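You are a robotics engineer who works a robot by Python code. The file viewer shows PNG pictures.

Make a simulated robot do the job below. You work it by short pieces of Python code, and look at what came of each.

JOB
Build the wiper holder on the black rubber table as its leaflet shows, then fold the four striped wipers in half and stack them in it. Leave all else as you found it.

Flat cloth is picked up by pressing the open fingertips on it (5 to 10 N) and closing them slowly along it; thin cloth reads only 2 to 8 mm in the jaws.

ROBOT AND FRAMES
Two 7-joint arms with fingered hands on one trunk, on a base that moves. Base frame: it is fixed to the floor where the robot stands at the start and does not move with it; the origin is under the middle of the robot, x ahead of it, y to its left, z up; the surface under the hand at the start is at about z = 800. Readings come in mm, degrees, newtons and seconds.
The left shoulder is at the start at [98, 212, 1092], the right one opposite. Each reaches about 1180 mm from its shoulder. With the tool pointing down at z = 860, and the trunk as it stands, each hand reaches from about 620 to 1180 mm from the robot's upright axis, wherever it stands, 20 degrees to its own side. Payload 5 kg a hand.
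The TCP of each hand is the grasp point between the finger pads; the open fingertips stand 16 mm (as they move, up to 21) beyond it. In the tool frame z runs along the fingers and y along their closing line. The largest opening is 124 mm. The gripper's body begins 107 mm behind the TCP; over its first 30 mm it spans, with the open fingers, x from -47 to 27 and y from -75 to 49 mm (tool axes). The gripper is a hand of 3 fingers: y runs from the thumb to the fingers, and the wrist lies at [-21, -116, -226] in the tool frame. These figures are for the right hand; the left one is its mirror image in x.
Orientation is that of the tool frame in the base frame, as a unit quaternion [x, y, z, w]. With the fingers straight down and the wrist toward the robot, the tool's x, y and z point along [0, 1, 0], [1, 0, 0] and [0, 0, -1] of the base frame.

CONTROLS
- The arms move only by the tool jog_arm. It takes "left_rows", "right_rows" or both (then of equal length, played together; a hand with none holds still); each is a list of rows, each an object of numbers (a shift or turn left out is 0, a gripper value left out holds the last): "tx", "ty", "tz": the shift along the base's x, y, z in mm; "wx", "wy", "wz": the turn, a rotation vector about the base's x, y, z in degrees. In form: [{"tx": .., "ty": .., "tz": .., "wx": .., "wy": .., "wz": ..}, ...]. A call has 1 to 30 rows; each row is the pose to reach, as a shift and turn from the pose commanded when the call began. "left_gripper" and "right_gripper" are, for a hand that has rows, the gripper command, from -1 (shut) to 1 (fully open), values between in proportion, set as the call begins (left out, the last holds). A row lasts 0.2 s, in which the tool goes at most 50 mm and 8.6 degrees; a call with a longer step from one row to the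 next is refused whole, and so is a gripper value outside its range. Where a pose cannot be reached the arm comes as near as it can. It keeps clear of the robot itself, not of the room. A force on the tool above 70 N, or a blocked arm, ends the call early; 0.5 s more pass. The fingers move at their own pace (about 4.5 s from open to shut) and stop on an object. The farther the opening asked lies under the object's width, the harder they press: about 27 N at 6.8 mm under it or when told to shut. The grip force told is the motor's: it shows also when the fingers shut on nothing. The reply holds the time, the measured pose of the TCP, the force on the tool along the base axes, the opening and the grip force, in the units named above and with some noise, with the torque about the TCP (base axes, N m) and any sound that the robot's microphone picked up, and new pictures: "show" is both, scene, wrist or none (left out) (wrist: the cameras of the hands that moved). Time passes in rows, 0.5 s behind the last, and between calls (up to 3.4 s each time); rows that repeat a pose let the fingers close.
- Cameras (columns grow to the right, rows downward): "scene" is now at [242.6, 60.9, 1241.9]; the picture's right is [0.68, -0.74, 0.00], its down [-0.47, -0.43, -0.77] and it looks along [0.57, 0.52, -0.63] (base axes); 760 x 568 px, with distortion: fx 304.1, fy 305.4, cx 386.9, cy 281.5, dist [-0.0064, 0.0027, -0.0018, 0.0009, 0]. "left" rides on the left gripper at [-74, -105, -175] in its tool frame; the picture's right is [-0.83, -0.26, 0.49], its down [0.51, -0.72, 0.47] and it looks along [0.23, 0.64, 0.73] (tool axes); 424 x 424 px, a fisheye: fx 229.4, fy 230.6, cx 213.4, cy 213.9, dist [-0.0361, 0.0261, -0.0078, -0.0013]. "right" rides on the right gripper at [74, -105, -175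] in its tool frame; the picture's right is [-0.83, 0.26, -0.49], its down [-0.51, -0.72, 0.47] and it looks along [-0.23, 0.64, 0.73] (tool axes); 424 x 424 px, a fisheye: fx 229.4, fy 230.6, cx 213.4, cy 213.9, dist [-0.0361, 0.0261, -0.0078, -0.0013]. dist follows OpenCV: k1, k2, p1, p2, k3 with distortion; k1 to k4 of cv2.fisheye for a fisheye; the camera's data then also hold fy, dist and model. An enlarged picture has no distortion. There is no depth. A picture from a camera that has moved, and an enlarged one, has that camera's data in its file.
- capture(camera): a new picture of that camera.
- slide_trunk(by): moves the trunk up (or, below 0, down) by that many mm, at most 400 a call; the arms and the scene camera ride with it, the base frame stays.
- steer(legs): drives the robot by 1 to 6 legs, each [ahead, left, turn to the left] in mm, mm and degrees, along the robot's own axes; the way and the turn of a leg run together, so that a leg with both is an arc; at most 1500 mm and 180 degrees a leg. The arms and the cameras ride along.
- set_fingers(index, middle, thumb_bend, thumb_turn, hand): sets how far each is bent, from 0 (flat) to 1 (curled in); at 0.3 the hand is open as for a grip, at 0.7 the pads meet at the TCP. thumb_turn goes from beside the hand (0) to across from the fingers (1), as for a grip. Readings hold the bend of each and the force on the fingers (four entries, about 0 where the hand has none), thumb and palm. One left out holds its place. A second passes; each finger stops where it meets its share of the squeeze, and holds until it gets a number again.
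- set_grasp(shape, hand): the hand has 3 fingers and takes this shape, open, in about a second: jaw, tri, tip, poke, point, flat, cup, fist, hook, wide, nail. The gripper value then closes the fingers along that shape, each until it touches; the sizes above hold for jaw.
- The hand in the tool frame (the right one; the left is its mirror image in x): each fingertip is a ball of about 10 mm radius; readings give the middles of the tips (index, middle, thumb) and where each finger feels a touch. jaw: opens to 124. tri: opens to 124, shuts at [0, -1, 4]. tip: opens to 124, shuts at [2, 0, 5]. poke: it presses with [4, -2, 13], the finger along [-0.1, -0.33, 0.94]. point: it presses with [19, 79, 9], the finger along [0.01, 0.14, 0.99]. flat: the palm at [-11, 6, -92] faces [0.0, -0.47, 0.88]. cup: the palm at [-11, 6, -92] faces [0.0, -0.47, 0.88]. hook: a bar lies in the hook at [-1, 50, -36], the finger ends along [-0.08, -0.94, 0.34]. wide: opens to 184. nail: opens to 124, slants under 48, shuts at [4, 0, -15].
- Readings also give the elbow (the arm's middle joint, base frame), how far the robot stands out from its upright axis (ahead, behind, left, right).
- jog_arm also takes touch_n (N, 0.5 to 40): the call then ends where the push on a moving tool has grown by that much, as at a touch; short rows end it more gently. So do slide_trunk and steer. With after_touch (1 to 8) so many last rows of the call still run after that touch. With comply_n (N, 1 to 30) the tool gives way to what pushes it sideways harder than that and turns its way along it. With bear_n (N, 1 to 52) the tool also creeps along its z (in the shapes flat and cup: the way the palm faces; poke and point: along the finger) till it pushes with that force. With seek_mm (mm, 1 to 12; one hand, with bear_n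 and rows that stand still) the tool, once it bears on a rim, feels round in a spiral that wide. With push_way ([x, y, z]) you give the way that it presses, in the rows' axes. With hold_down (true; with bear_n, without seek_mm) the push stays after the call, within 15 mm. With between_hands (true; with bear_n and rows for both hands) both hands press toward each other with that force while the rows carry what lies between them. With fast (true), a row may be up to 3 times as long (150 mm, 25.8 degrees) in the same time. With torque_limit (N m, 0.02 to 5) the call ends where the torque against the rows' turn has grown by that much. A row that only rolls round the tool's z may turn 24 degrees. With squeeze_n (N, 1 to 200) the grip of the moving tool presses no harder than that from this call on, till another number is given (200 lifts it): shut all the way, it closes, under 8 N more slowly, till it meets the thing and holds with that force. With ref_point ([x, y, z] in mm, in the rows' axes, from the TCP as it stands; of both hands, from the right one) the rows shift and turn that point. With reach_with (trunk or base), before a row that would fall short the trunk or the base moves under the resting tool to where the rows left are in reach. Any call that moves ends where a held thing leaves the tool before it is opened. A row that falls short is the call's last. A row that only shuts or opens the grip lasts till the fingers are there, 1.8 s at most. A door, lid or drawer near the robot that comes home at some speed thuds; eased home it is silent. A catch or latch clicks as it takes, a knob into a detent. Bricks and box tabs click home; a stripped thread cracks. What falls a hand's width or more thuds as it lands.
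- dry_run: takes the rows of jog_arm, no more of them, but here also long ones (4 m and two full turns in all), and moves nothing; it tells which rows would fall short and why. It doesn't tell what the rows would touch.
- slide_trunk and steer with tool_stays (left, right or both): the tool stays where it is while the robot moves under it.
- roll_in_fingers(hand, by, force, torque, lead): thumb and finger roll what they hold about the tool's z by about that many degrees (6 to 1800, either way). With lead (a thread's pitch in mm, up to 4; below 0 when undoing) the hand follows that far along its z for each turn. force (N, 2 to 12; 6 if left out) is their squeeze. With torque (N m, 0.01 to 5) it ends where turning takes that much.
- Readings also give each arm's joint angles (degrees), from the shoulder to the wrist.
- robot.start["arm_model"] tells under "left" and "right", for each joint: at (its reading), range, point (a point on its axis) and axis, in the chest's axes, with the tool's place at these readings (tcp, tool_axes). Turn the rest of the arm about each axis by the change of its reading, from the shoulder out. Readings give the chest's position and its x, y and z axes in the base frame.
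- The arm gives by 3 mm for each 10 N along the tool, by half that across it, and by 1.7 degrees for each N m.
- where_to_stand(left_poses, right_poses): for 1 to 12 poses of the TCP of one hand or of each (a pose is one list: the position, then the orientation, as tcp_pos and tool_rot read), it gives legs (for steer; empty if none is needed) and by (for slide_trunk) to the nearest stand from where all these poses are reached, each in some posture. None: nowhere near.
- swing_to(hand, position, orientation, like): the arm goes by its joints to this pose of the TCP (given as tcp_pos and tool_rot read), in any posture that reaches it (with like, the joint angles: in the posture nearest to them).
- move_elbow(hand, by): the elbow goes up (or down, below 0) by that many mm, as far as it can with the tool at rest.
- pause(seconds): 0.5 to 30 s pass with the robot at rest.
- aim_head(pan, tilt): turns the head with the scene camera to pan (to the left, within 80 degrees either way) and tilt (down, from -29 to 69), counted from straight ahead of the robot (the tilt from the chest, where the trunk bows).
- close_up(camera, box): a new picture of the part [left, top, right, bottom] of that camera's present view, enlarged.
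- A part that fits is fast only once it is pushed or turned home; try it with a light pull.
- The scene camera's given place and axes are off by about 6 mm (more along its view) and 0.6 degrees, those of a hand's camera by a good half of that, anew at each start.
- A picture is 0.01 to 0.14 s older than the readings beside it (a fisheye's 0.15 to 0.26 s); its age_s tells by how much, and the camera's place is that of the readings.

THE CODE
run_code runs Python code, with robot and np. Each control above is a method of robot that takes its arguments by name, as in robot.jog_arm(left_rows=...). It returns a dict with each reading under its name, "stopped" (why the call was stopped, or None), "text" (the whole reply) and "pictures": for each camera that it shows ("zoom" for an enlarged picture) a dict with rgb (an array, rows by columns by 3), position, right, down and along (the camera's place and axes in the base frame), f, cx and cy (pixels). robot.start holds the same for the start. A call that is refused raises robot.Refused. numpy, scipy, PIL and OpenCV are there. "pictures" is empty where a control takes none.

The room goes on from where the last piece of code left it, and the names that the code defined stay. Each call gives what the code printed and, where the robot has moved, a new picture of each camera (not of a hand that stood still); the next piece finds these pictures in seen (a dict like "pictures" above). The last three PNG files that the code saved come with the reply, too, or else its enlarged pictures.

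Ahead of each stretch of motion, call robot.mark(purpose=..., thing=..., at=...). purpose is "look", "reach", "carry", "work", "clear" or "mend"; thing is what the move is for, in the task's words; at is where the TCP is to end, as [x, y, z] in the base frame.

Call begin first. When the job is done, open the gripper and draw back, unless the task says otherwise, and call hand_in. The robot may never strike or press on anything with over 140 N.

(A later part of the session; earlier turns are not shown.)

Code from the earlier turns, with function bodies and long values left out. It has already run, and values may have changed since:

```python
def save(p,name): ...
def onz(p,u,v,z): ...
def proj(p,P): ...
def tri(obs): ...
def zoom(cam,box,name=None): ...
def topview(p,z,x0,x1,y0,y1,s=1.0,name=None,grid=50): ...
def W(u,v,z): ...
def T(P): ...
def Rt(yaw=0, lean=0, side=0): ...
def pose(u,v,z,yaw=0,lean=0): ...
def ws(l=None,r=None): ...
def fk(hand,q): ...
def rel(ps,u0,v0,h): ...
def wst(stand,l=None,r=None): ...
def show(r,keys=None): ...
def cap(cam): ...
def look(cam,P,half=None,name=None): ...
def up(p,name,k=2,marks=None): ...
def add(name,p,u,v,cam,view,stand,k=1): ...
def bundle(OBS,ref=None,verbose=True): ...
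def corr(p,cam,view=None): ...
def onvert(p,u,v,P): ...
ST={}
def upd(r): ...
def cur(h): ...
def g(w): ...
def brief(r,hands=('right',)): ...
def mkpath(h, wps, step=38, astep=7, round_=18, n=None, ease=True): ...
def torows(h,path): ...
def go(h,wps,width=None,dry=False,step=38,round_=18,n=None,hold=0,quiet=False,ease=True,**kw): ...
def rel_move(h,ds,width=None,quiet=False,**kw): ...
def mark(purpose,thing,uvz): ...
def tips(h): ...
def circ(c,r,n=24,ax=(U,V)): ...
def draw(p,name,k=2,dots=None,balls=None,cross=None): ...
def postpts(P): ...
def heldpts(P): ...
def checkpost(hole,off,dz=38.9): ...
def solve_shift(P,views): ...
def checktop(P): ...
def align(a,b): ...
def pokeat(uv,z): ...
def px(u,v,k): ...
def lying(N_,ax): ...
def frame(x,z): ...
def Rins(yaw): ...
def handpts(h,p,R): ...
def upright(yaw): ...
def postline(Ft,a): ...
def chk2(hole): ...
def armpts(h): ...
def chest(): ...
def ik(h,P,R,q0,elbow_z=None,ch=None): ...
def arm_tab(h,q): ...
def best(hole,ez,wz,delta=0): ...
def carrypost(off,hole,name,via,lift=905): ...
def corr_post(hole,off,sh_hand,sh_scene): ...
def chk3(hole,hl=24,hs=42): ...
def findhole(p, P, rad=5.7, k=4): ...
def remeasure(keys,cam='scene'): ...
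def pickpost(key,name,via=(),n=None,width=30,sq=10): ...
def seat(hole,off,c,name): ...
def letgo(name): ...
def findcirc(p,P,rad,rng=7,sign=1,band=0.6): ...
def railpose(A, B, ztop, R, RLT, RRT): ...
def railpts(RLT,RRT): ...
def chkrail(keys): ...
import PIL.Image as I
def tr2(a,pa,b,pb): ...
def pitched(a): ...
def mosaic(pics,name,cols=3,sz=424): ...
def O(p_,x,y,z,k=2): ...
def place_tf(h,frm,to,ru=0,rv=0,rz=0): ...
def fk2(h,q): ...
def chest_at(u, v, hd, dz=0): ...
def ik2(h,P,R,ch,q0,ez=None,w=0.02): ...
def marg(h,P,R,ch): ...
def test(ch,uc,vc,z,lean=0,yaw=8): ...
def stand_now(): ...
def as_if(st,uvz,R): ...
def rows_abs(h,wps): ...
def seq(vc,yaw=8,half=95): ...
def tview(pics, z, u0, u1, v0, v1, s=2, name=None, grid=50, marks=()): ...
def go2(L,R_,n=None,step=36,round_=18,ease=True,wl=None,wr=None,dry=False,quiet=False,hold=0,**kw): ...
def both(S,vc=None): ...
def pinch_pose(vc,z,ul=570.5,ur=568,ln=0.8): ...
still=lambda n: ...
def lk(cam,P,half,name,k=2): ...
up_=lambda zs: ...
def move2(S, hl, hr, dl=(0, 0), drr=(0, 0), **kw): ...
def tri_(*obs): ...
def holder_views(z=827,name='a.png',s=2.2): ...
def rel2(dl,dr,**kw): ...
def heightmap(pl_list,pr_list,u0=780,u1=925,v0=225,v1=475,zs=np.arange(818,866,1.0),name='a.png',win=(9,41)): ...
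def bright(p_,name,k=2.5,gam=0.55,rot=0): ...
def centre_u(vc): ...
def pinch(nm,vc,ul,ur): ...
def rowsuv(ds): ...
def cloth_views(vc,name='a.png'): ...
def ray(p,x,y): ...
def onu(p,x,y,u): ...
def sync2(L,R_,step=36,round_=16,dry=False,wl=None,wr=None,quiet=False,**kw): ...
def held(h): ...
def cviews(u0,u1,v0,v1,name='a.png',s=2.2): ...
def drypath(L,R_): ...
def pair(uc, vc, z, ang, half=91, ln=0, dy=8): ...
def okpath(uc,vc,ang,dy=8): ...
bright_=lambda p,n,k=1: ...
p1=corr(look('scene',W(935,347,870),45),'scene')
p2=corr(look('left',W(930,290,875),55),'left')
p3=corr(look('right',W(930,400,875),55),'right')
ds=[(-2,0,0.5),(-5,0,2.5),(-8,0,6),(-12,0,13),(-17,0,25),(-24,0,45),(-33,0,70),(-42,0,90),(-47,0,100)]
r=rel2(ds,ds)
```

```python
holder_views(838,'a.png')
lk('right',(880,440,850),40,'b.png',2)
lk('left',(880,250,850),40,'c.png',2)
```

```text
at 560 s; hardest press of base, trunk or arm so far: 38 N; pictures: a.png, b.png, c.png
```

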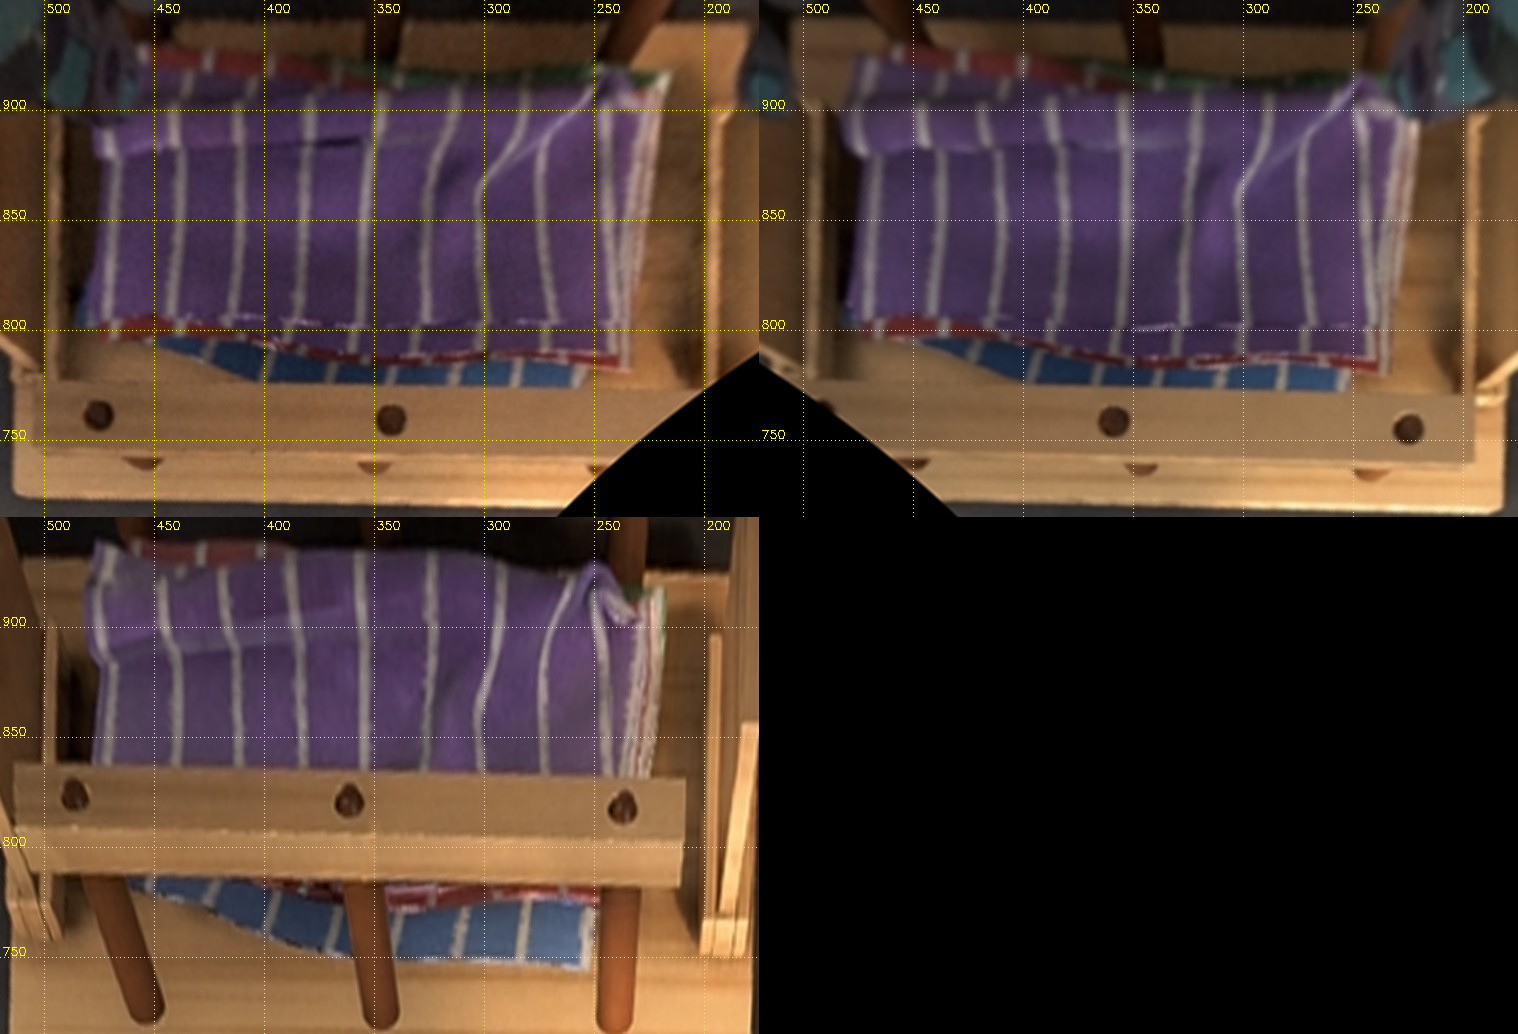

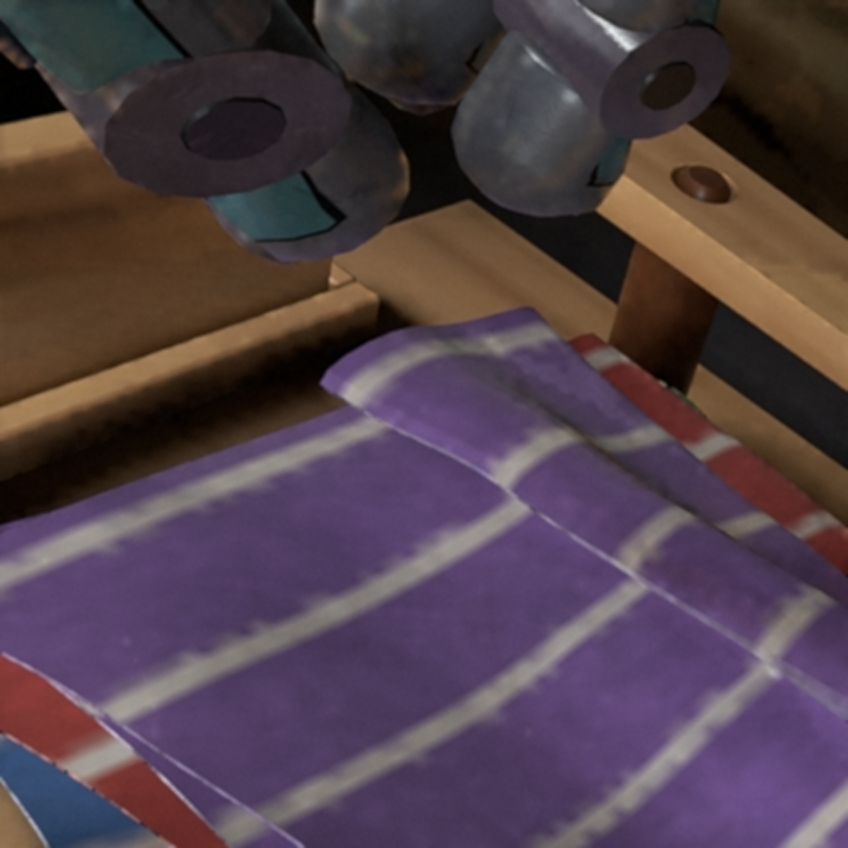

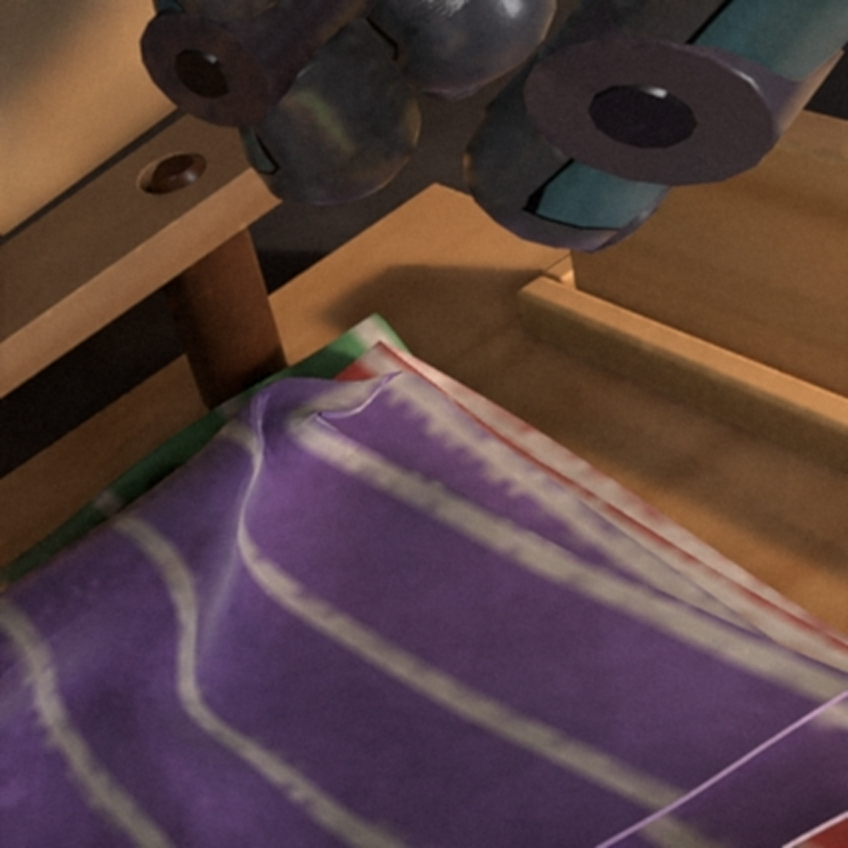

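```python
pl=corr(look('left',W(860,347,845),100),'left'); pr=corr(look('right',W(860,347,845),100),'right')
Zm,q_,us,vs=heightmap(pl,pr,zs=np.arange(822,878,1.0))
us=np.array(us); vs=np.array(vs); print(Zm.shape,us.shape,vs.shape)
uu=us if us.ndim==1 else us[:,0]; vv=vs if vs.ndim==1 else vs[0]
cols=[465,440,410,380,350,325,300,275,245]
print('u   ',cols)
for u_ in range(915,790,-8):
    i=np.abs(uu-u_).argmin()
    print(u_,[f"{Zm[i,np.abs(vv-c).argmin()]:.0f}{'' if q_[i,np.abs(vv-c).argmin()]>.75 else '?'}" for c in cols])
```

```text
(218, 375) (218,) (375,)
u    [465, 440, 410, 380, 350, 325, 300, 275, 245]
915 ['835?', '845', '845', '842', '837', '835', '875?', '837?', '845?']
907 ['867?', '844', '844', '845', '843', '842?', '842?', '843?', '839?']
899 ['834?', '848', '848', '850', '850?', '849?', '850?', '847?', '841']
891 ['823?', '849?', '853?', '855?', '855?', '856', '854', '853', '838']
883 ['831', '853', '857', '860', '860', '859', '856', '831', '836']
875 ['835', '835', '837', '841', '838', '837', '845', '831', '836']
867 ['836', '833', '836', '838', '835', '834', '833', '831', '836']
859 ['836', '833', '834', '835', '833', '833', '832', '831', '837']
851 ['836', '833', '832', '832', '831', '833', '832', '831', '836']
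843 ['837', '833', '832', '831', '831', '834', '831', '832', '836']
835 ['836', '834', '832', '832', '831', '836', '831', '832', '837']
827 ['836', '834', '833', '833', '832', '837', '832', '834', '838']
819 ['835', '834', '834', '834', '833', '838', '833', '835', '837']
811 ['835', '835', '834', '834', '833', '838', '835', '836', '838']
803 ['830', '830', '833', '831', '832', '831', '832', '832', '836']
795 ['823', '824', '823', '824', '832', '832', '834', '835', '836']
at 560 s; hardest press of base, trunk or arm so far: 38 N; pictures: 1610_zoom.png, 1612_zoom.png
```

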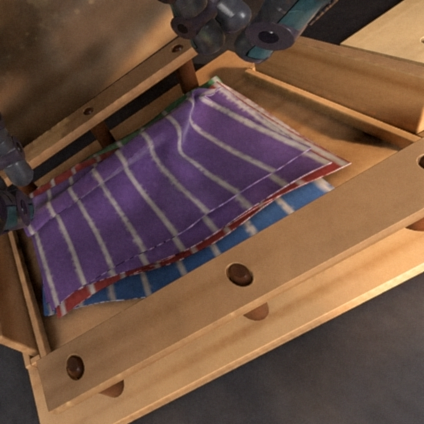

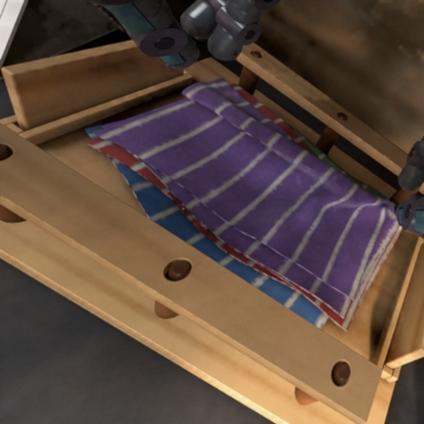

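```python
print(T(np.array(ST['left_elbow'])),T(np.array(ST['right_elbow'])),T(np.array(ST['chest position'])))
RL=cur('left')[1]; RR=cur('right')[1]
L=[((800,440,985),RL),((690,460,1010),RL)]
R_=[((800,245,985),RR),((690,190,1010),RR)]
sync2(L,R_,dry=True)
```

```text
[ 343.5  761.2 1047. ] [ 463.5 -177.1 1099. ] [ -10.8  241.9 1111. ]
7 every row is in reach
left fingertips at the last pose, as now bent (base frame): [[608.0, 570.0, 1008.0], [607.0, 594.0, 1009.0], [583.0, 577.0, 1004.0]]
right fingertips at the last pose, as now bent (base frame): [[654.0, 324.0, 1008.0], [661.0, 302.0, 1009.0], [633.0, 309.0, 1004.0]]
[828. 437. 958.] [828. 252. 956.]
[810. 439. 974.] [810. 247. 974.]
[783. 443. 988.] [783. 236. 988.]
[753. 449. 996.] [753. 222. 996.]
[ 723.  454. 1002.] [ 723.  207. 1002.]
[ 701.  458. 1008.] [ 701.  195. 1008.]
[ 690.  460. 1010.] [ 690.  190. 1010.]
at 560 s; hardest press of base, trunk or arm so far: 38 N; pictures: scene
```

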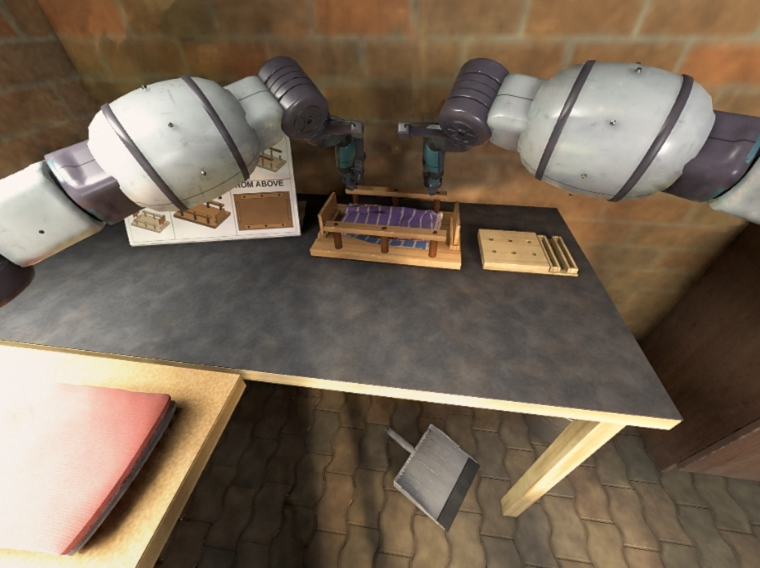

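```python
L=[((800,440,985),RL),((660,465,1015),RL)]
R_=[((800,245,985),RR),((660,180,1015),RR)]
sync2(L,R_,step=14,dry=True)
mark('clear','wiper holder',(660,180,1015))
r=sync2(L,R_,step=14,left_gripper=1,right_gripper=1)
lk('scene',(830,347,850),75,'a.png',2)
lk('left',(830,347,850),70,'b.png',2)
lk('right',(830,347,850),70,'c.png',2)
```

```text
18 every row is in reach
left fingertips at the last pose, as now bent (base frame): [[578.0, 570.0, 1013.0], [576.0, 594.0, 1014.0], [553.0, 577.0, 1009.0]]
right fingertips at the last pose, as now bent (base frame): [[626.0, 309.0, 1013.0], [633.0, 287.0, 1014.0], [605.0, 294.0, 1009.0]]
[833. 436. 953.] [833. 254. 951.]
[826. 437. 959.] [827. 252. 958.]
[817. 438. 968.] [818. 250. 967.]
[808. 439. 976.] [808. 247. 975.]
[798. 441. 982.] [798. 243. 982.]
[788. 442. 987.] [788. 239. 987.]
[777. 444. 990.] [777. 234. 990.]
[765. 446. 992.] [765. 229. 992.]
[754. 448. 995.] [754. 223. 995.]
[742. 450. 997.] [742. 218. 997.]
[ 730.  452. 1000.] [ 730.  213. 1000.]
[ 719.  454. 1002.] [ 719.  207. 1002.]
[ 707.  457. 1005.] [ 707.  202. 1005.]
[ 696.  459. 1007.] [ 696.  197. 1007.]
[ 684.  461. 1010.] [ 684.  191. 1010.]
[ 673.  463. 1012.] [ 673.  186. 1012.]
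[ 664.  464. 1014.] [ 664.  182. 1014.]
[ 660.  465. 1015.] [ 660.  180. 1015.]
t 563.6 stopped: None
  left uvz [ 660.1  464.5 1015.7] rot [ -1.2 -14.   -8. ] F [-0.4  0.2  0.1] Tq [-0.01, -0.04, 0.0] w 121.8 gf 0.0 tips [[-9.2, 70.6, 3.7], [15.9, 72.7, 5.7], [-0.3, -73.3, 2.0]] ff [0.0, 0.0, 0.0, 0.0, 0.1, 0.0] q [118.8, 52.4, -68.0, 118.4, 55.7, -72.8, 50.7]
  right uvz [ 659.4  180.5 1014.9] rot [  1.1 -13.9   8.1] F [ 0.4 -0.4  0.2] Tq [0.01, 0.09, 0.08] w 123.8 gf 0.0 tips [[8.4, 71.1, 3.4], [-15.8, 70.7, 5.5], [0.0, -71.9, 1.3]] ff [0.1, 0.0, 0.0, 0.0, 0.1, 0.0] q [129.7, 53.5, -80.3, 125.2, 51.6, -82.0, 71.4]
  > left joints allow a turn about the tool's z of: [210.0, -120.0]
  > right joints allow a turn about the tool's z of: [100.0, -230.0]
  > hardest press of base, trunk or arm so far: 38 N
  > stops so far: 1
elbows [ 247.  850. 1077.] [ 387. -286. 1130.]
at 564 s; hardest press of base, trunk or arm so far: 38 N; pictures: scene, right, left, a.png, b.png, c.png
```

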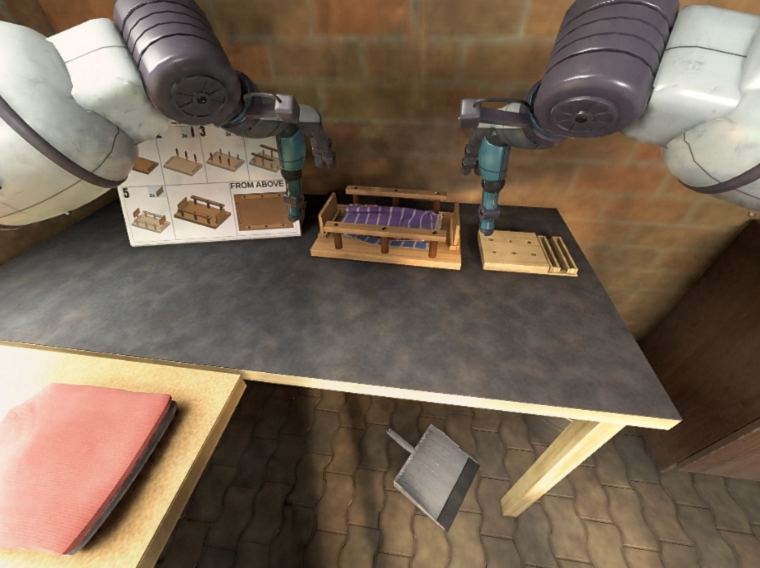

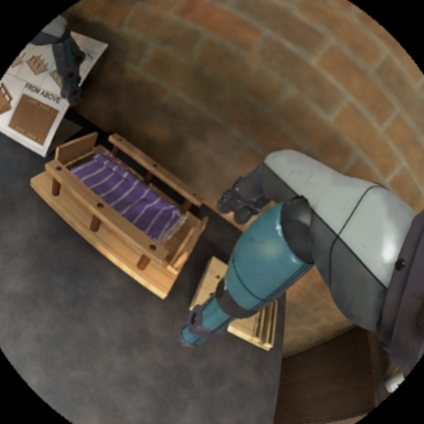

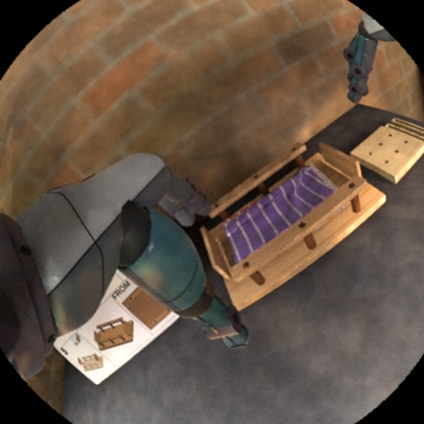

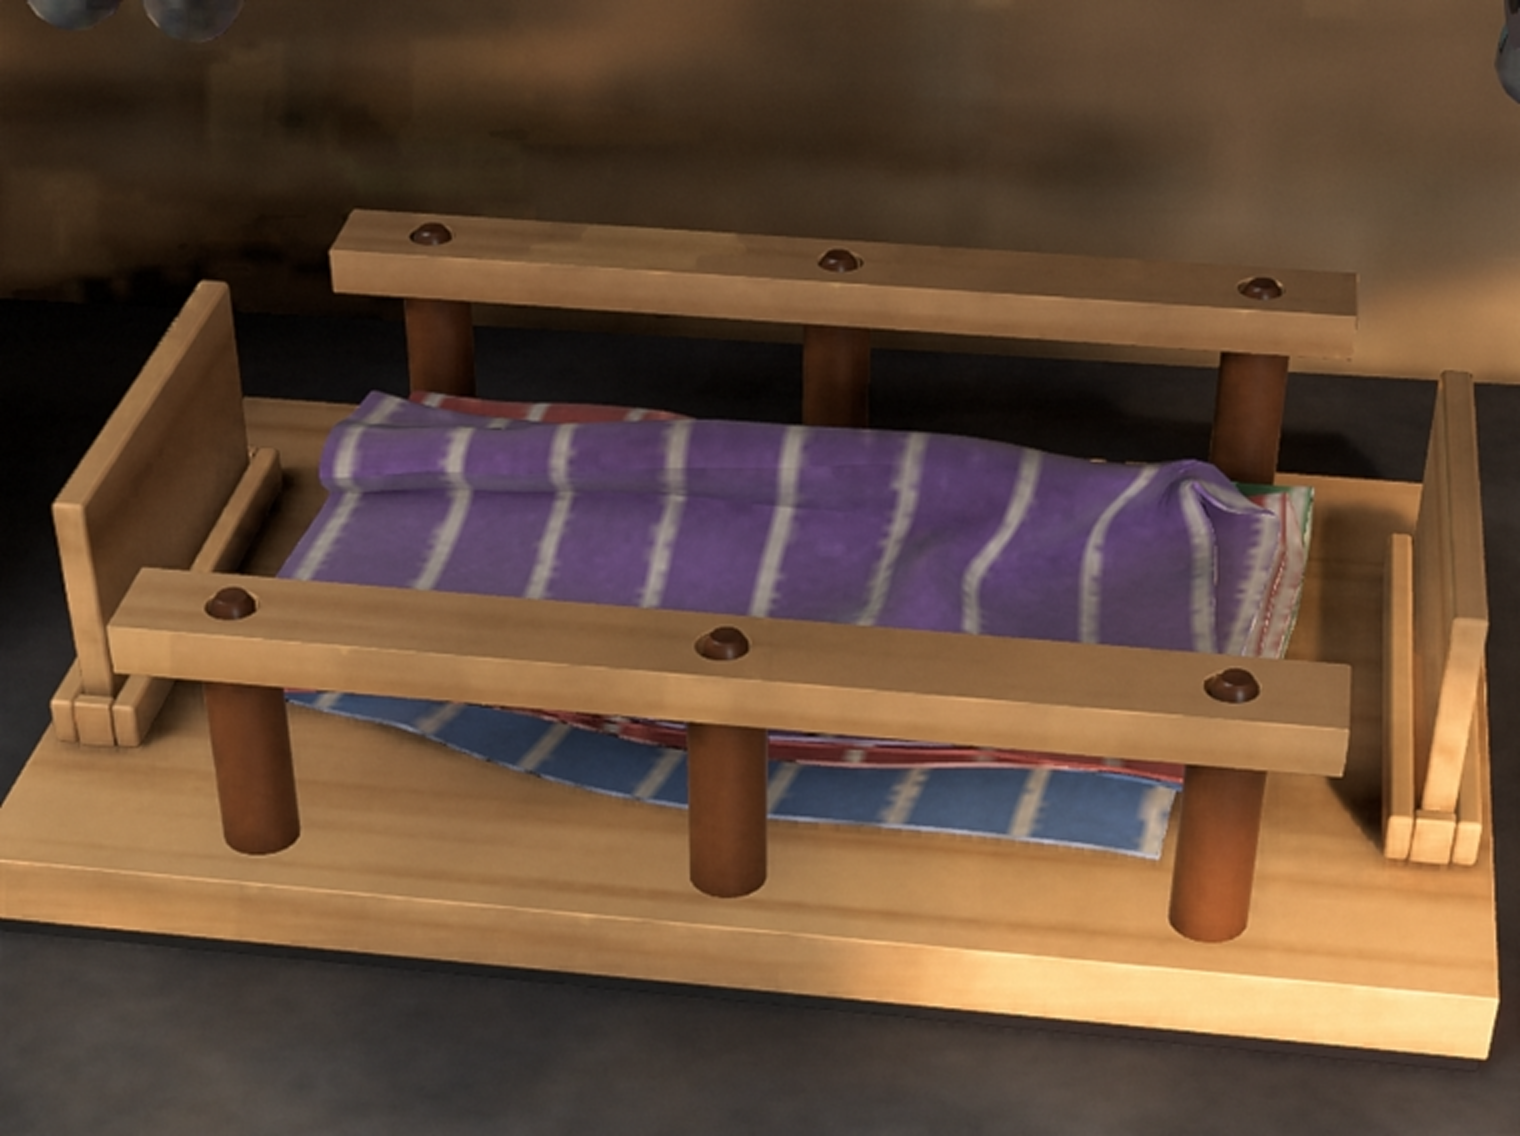

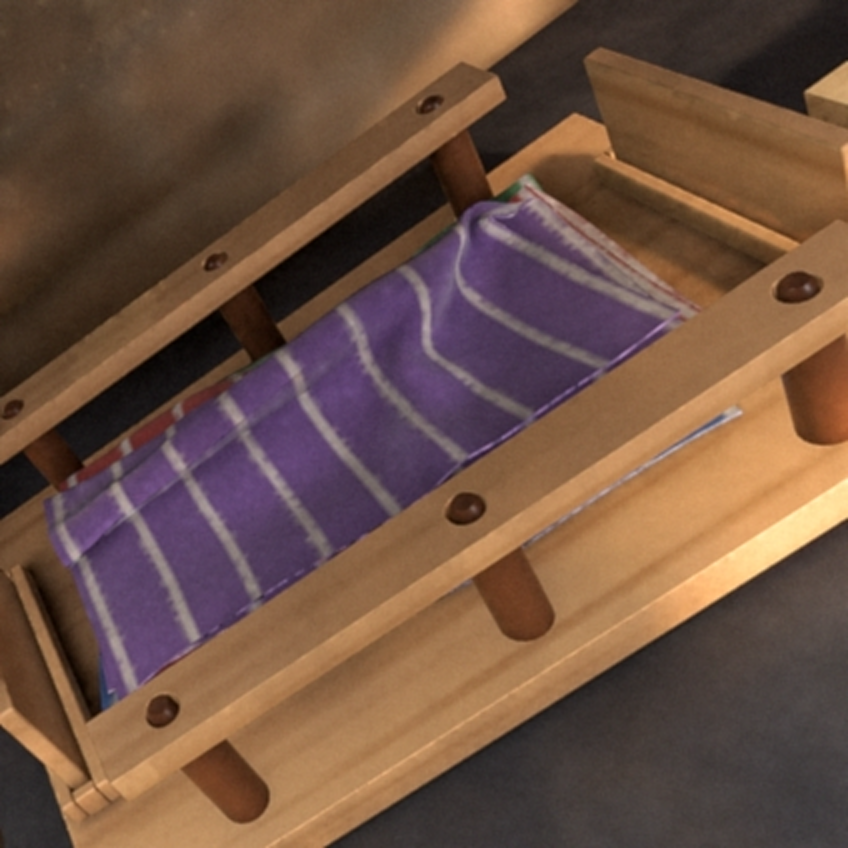

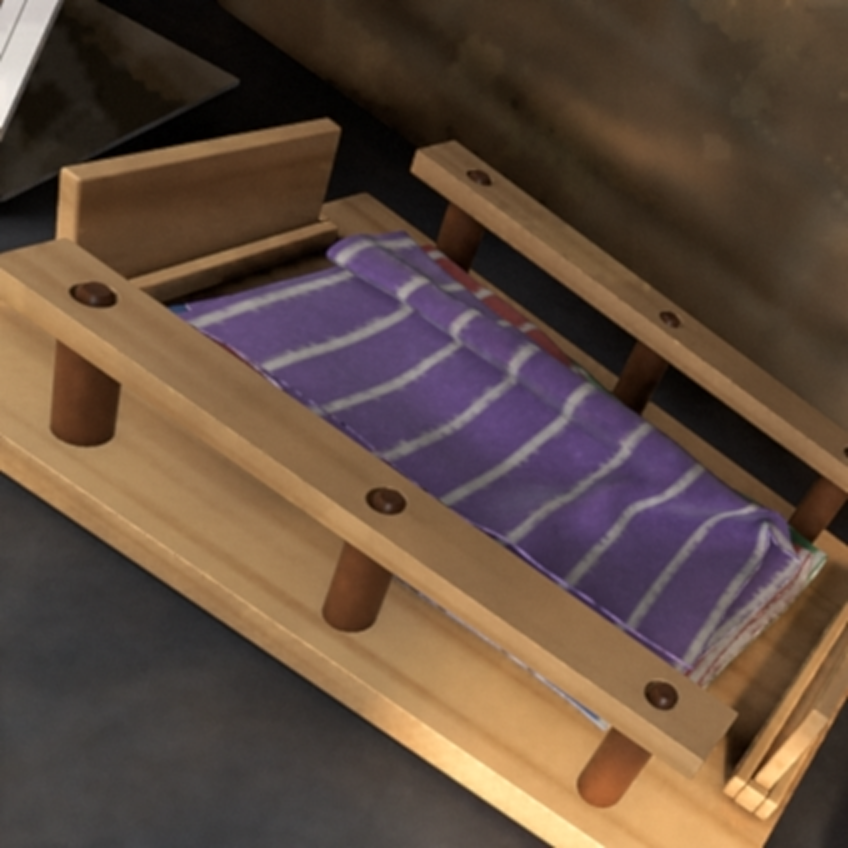

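```python
s0=robot.start['pictures']['scene']
a=np.array(s0['rgb']); b=np.array(cap('scene')['rgb'])
I.fromarray(np.hstack([a,b])).save('a.png')
z=zoom('scene',[110,110,320,267]); up(z,'b.png',2)
print(s0['position'],s0['along'],cap('scene')['position'],cap('scene')['along'])
```

```text
[ 242.6   60.9 1241.9] [ 0.6  0.5 -0.6] [ 117.9  291.8 1247.2] [ 0.7  0.2 -0.7]
at 564 s; hardest press of base, trunk or arm so far: 38 N; pictures: a.png, b.png
```

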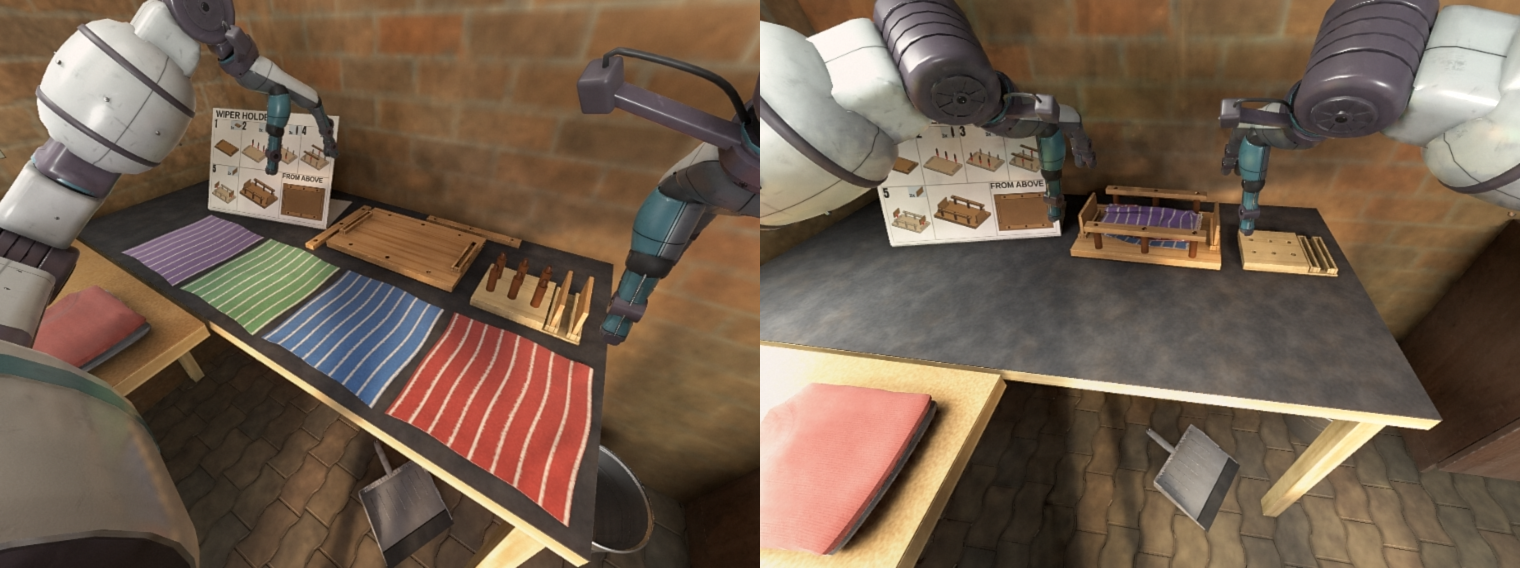

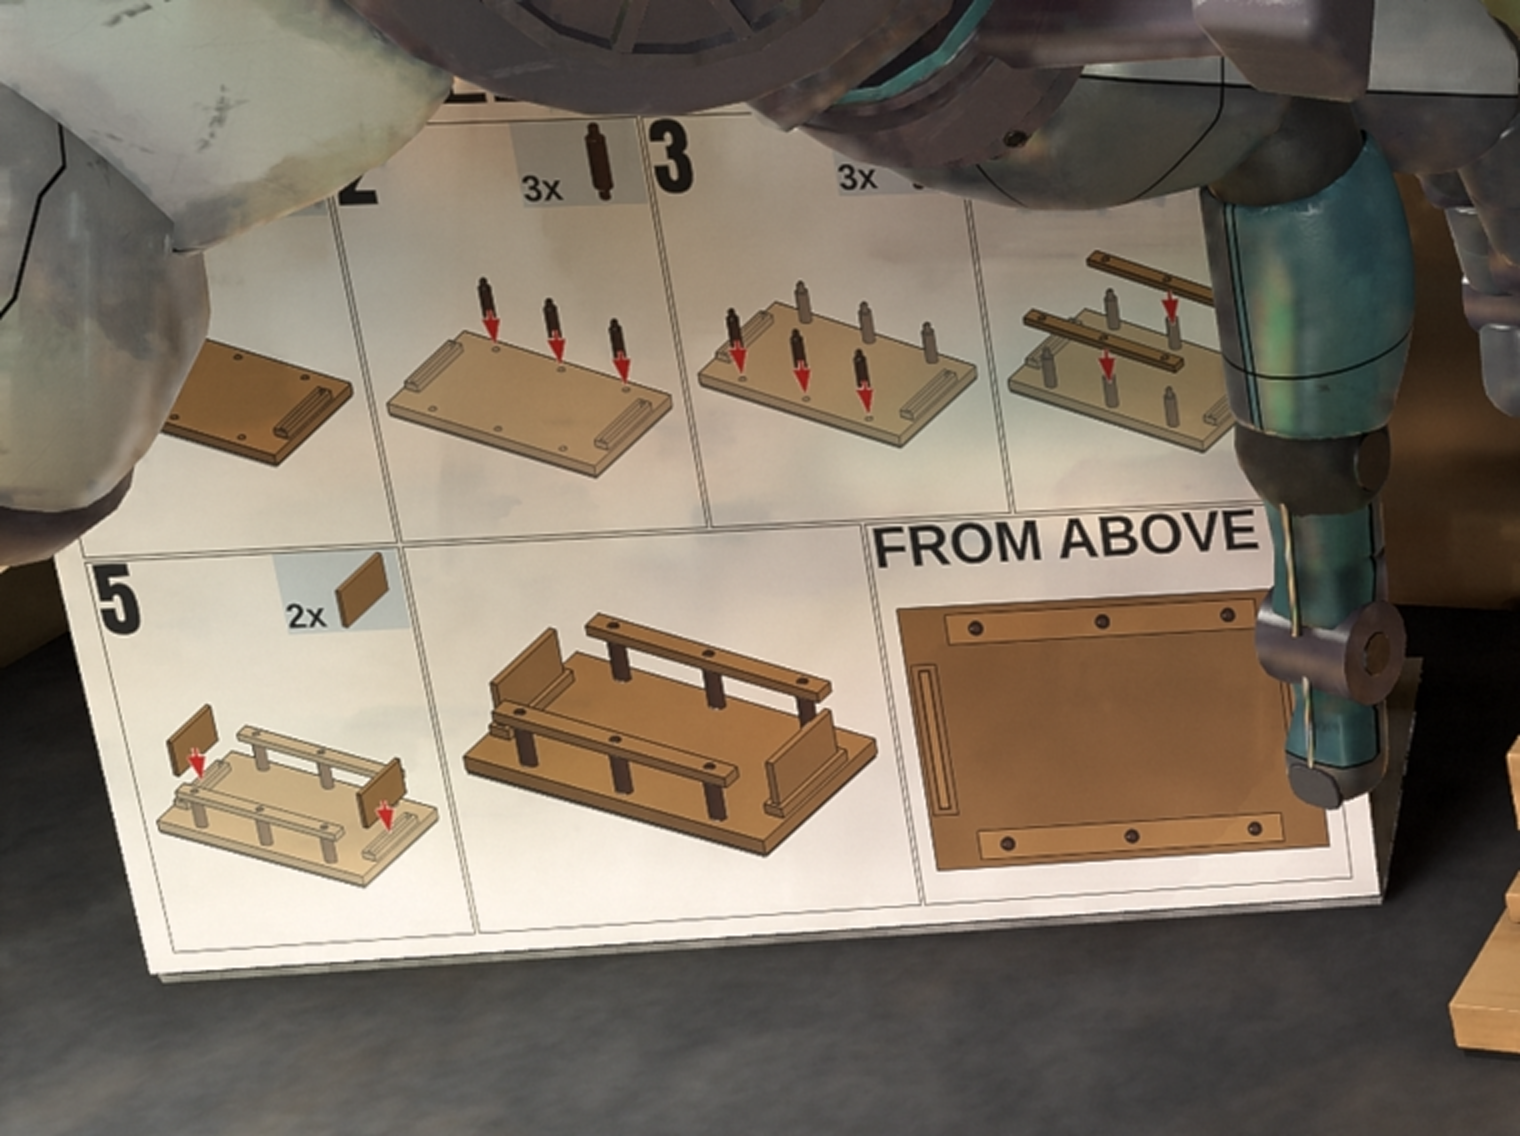

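```python
p0=s0
def ray0(px,py):
    d=np.array(p0['along'])+np.array(p0['right'])*(px-p0['cx'])/p0['f']+np.array(p0['down'])*(py-p0['cy'])/p0['f']; return d
pn=cap('scene'); pr=cap('right')
for z in (250,300):
    for px in ((652,520),(620,552),(603,447)):
        d=ray0(*px); P=np.array(p0['position'])+d*(z-p0['position'][2])/d[2]
        print(z,px,T(P).round(),'scene',proj(pn,P)[0].round(),'right',proj(pr,P)[0].round())
z=zoom('right',[230,300,354,424]); up(z,'a.png',2)
```

```text
250 (652, 520) [ 807. -457.  250.] scene [614. 390.] right [243. 390.]
250 (620, 552) [ 689. -388.  250.] scene [607. 421.] right [226. 409.]
250 (603, 447) [ 946. -336.  250.] scene [566. 353.] right [230. 358.]
300 (652, 520) [ 779. -433.  300.] scene [618. 389.] right [245. 393.]
300 (620, 552) [ 666. -368.  300.] scene [611. 421.] right [228. 412.]
300 (603, 447) [ 911. -318.  300.] scene [569. 353.] right [232. 361.]
at 564 s; hardest press of base, trunk or arm so far: 38 N; pictures: a.png
```

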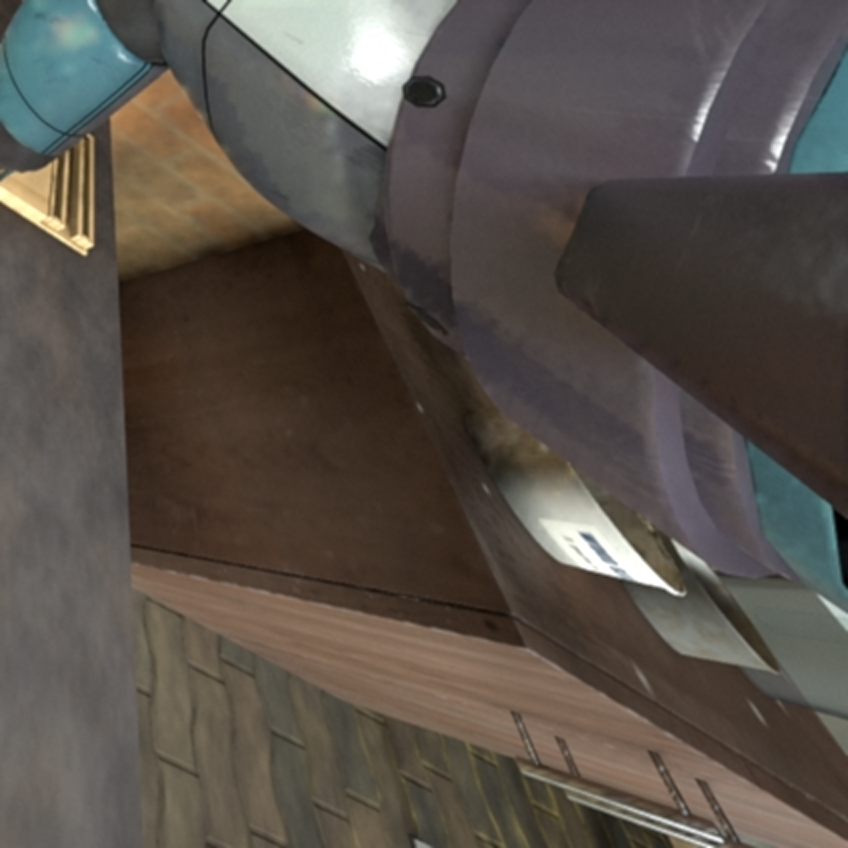

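Request:
hand_in()

```text
Handed in.
```

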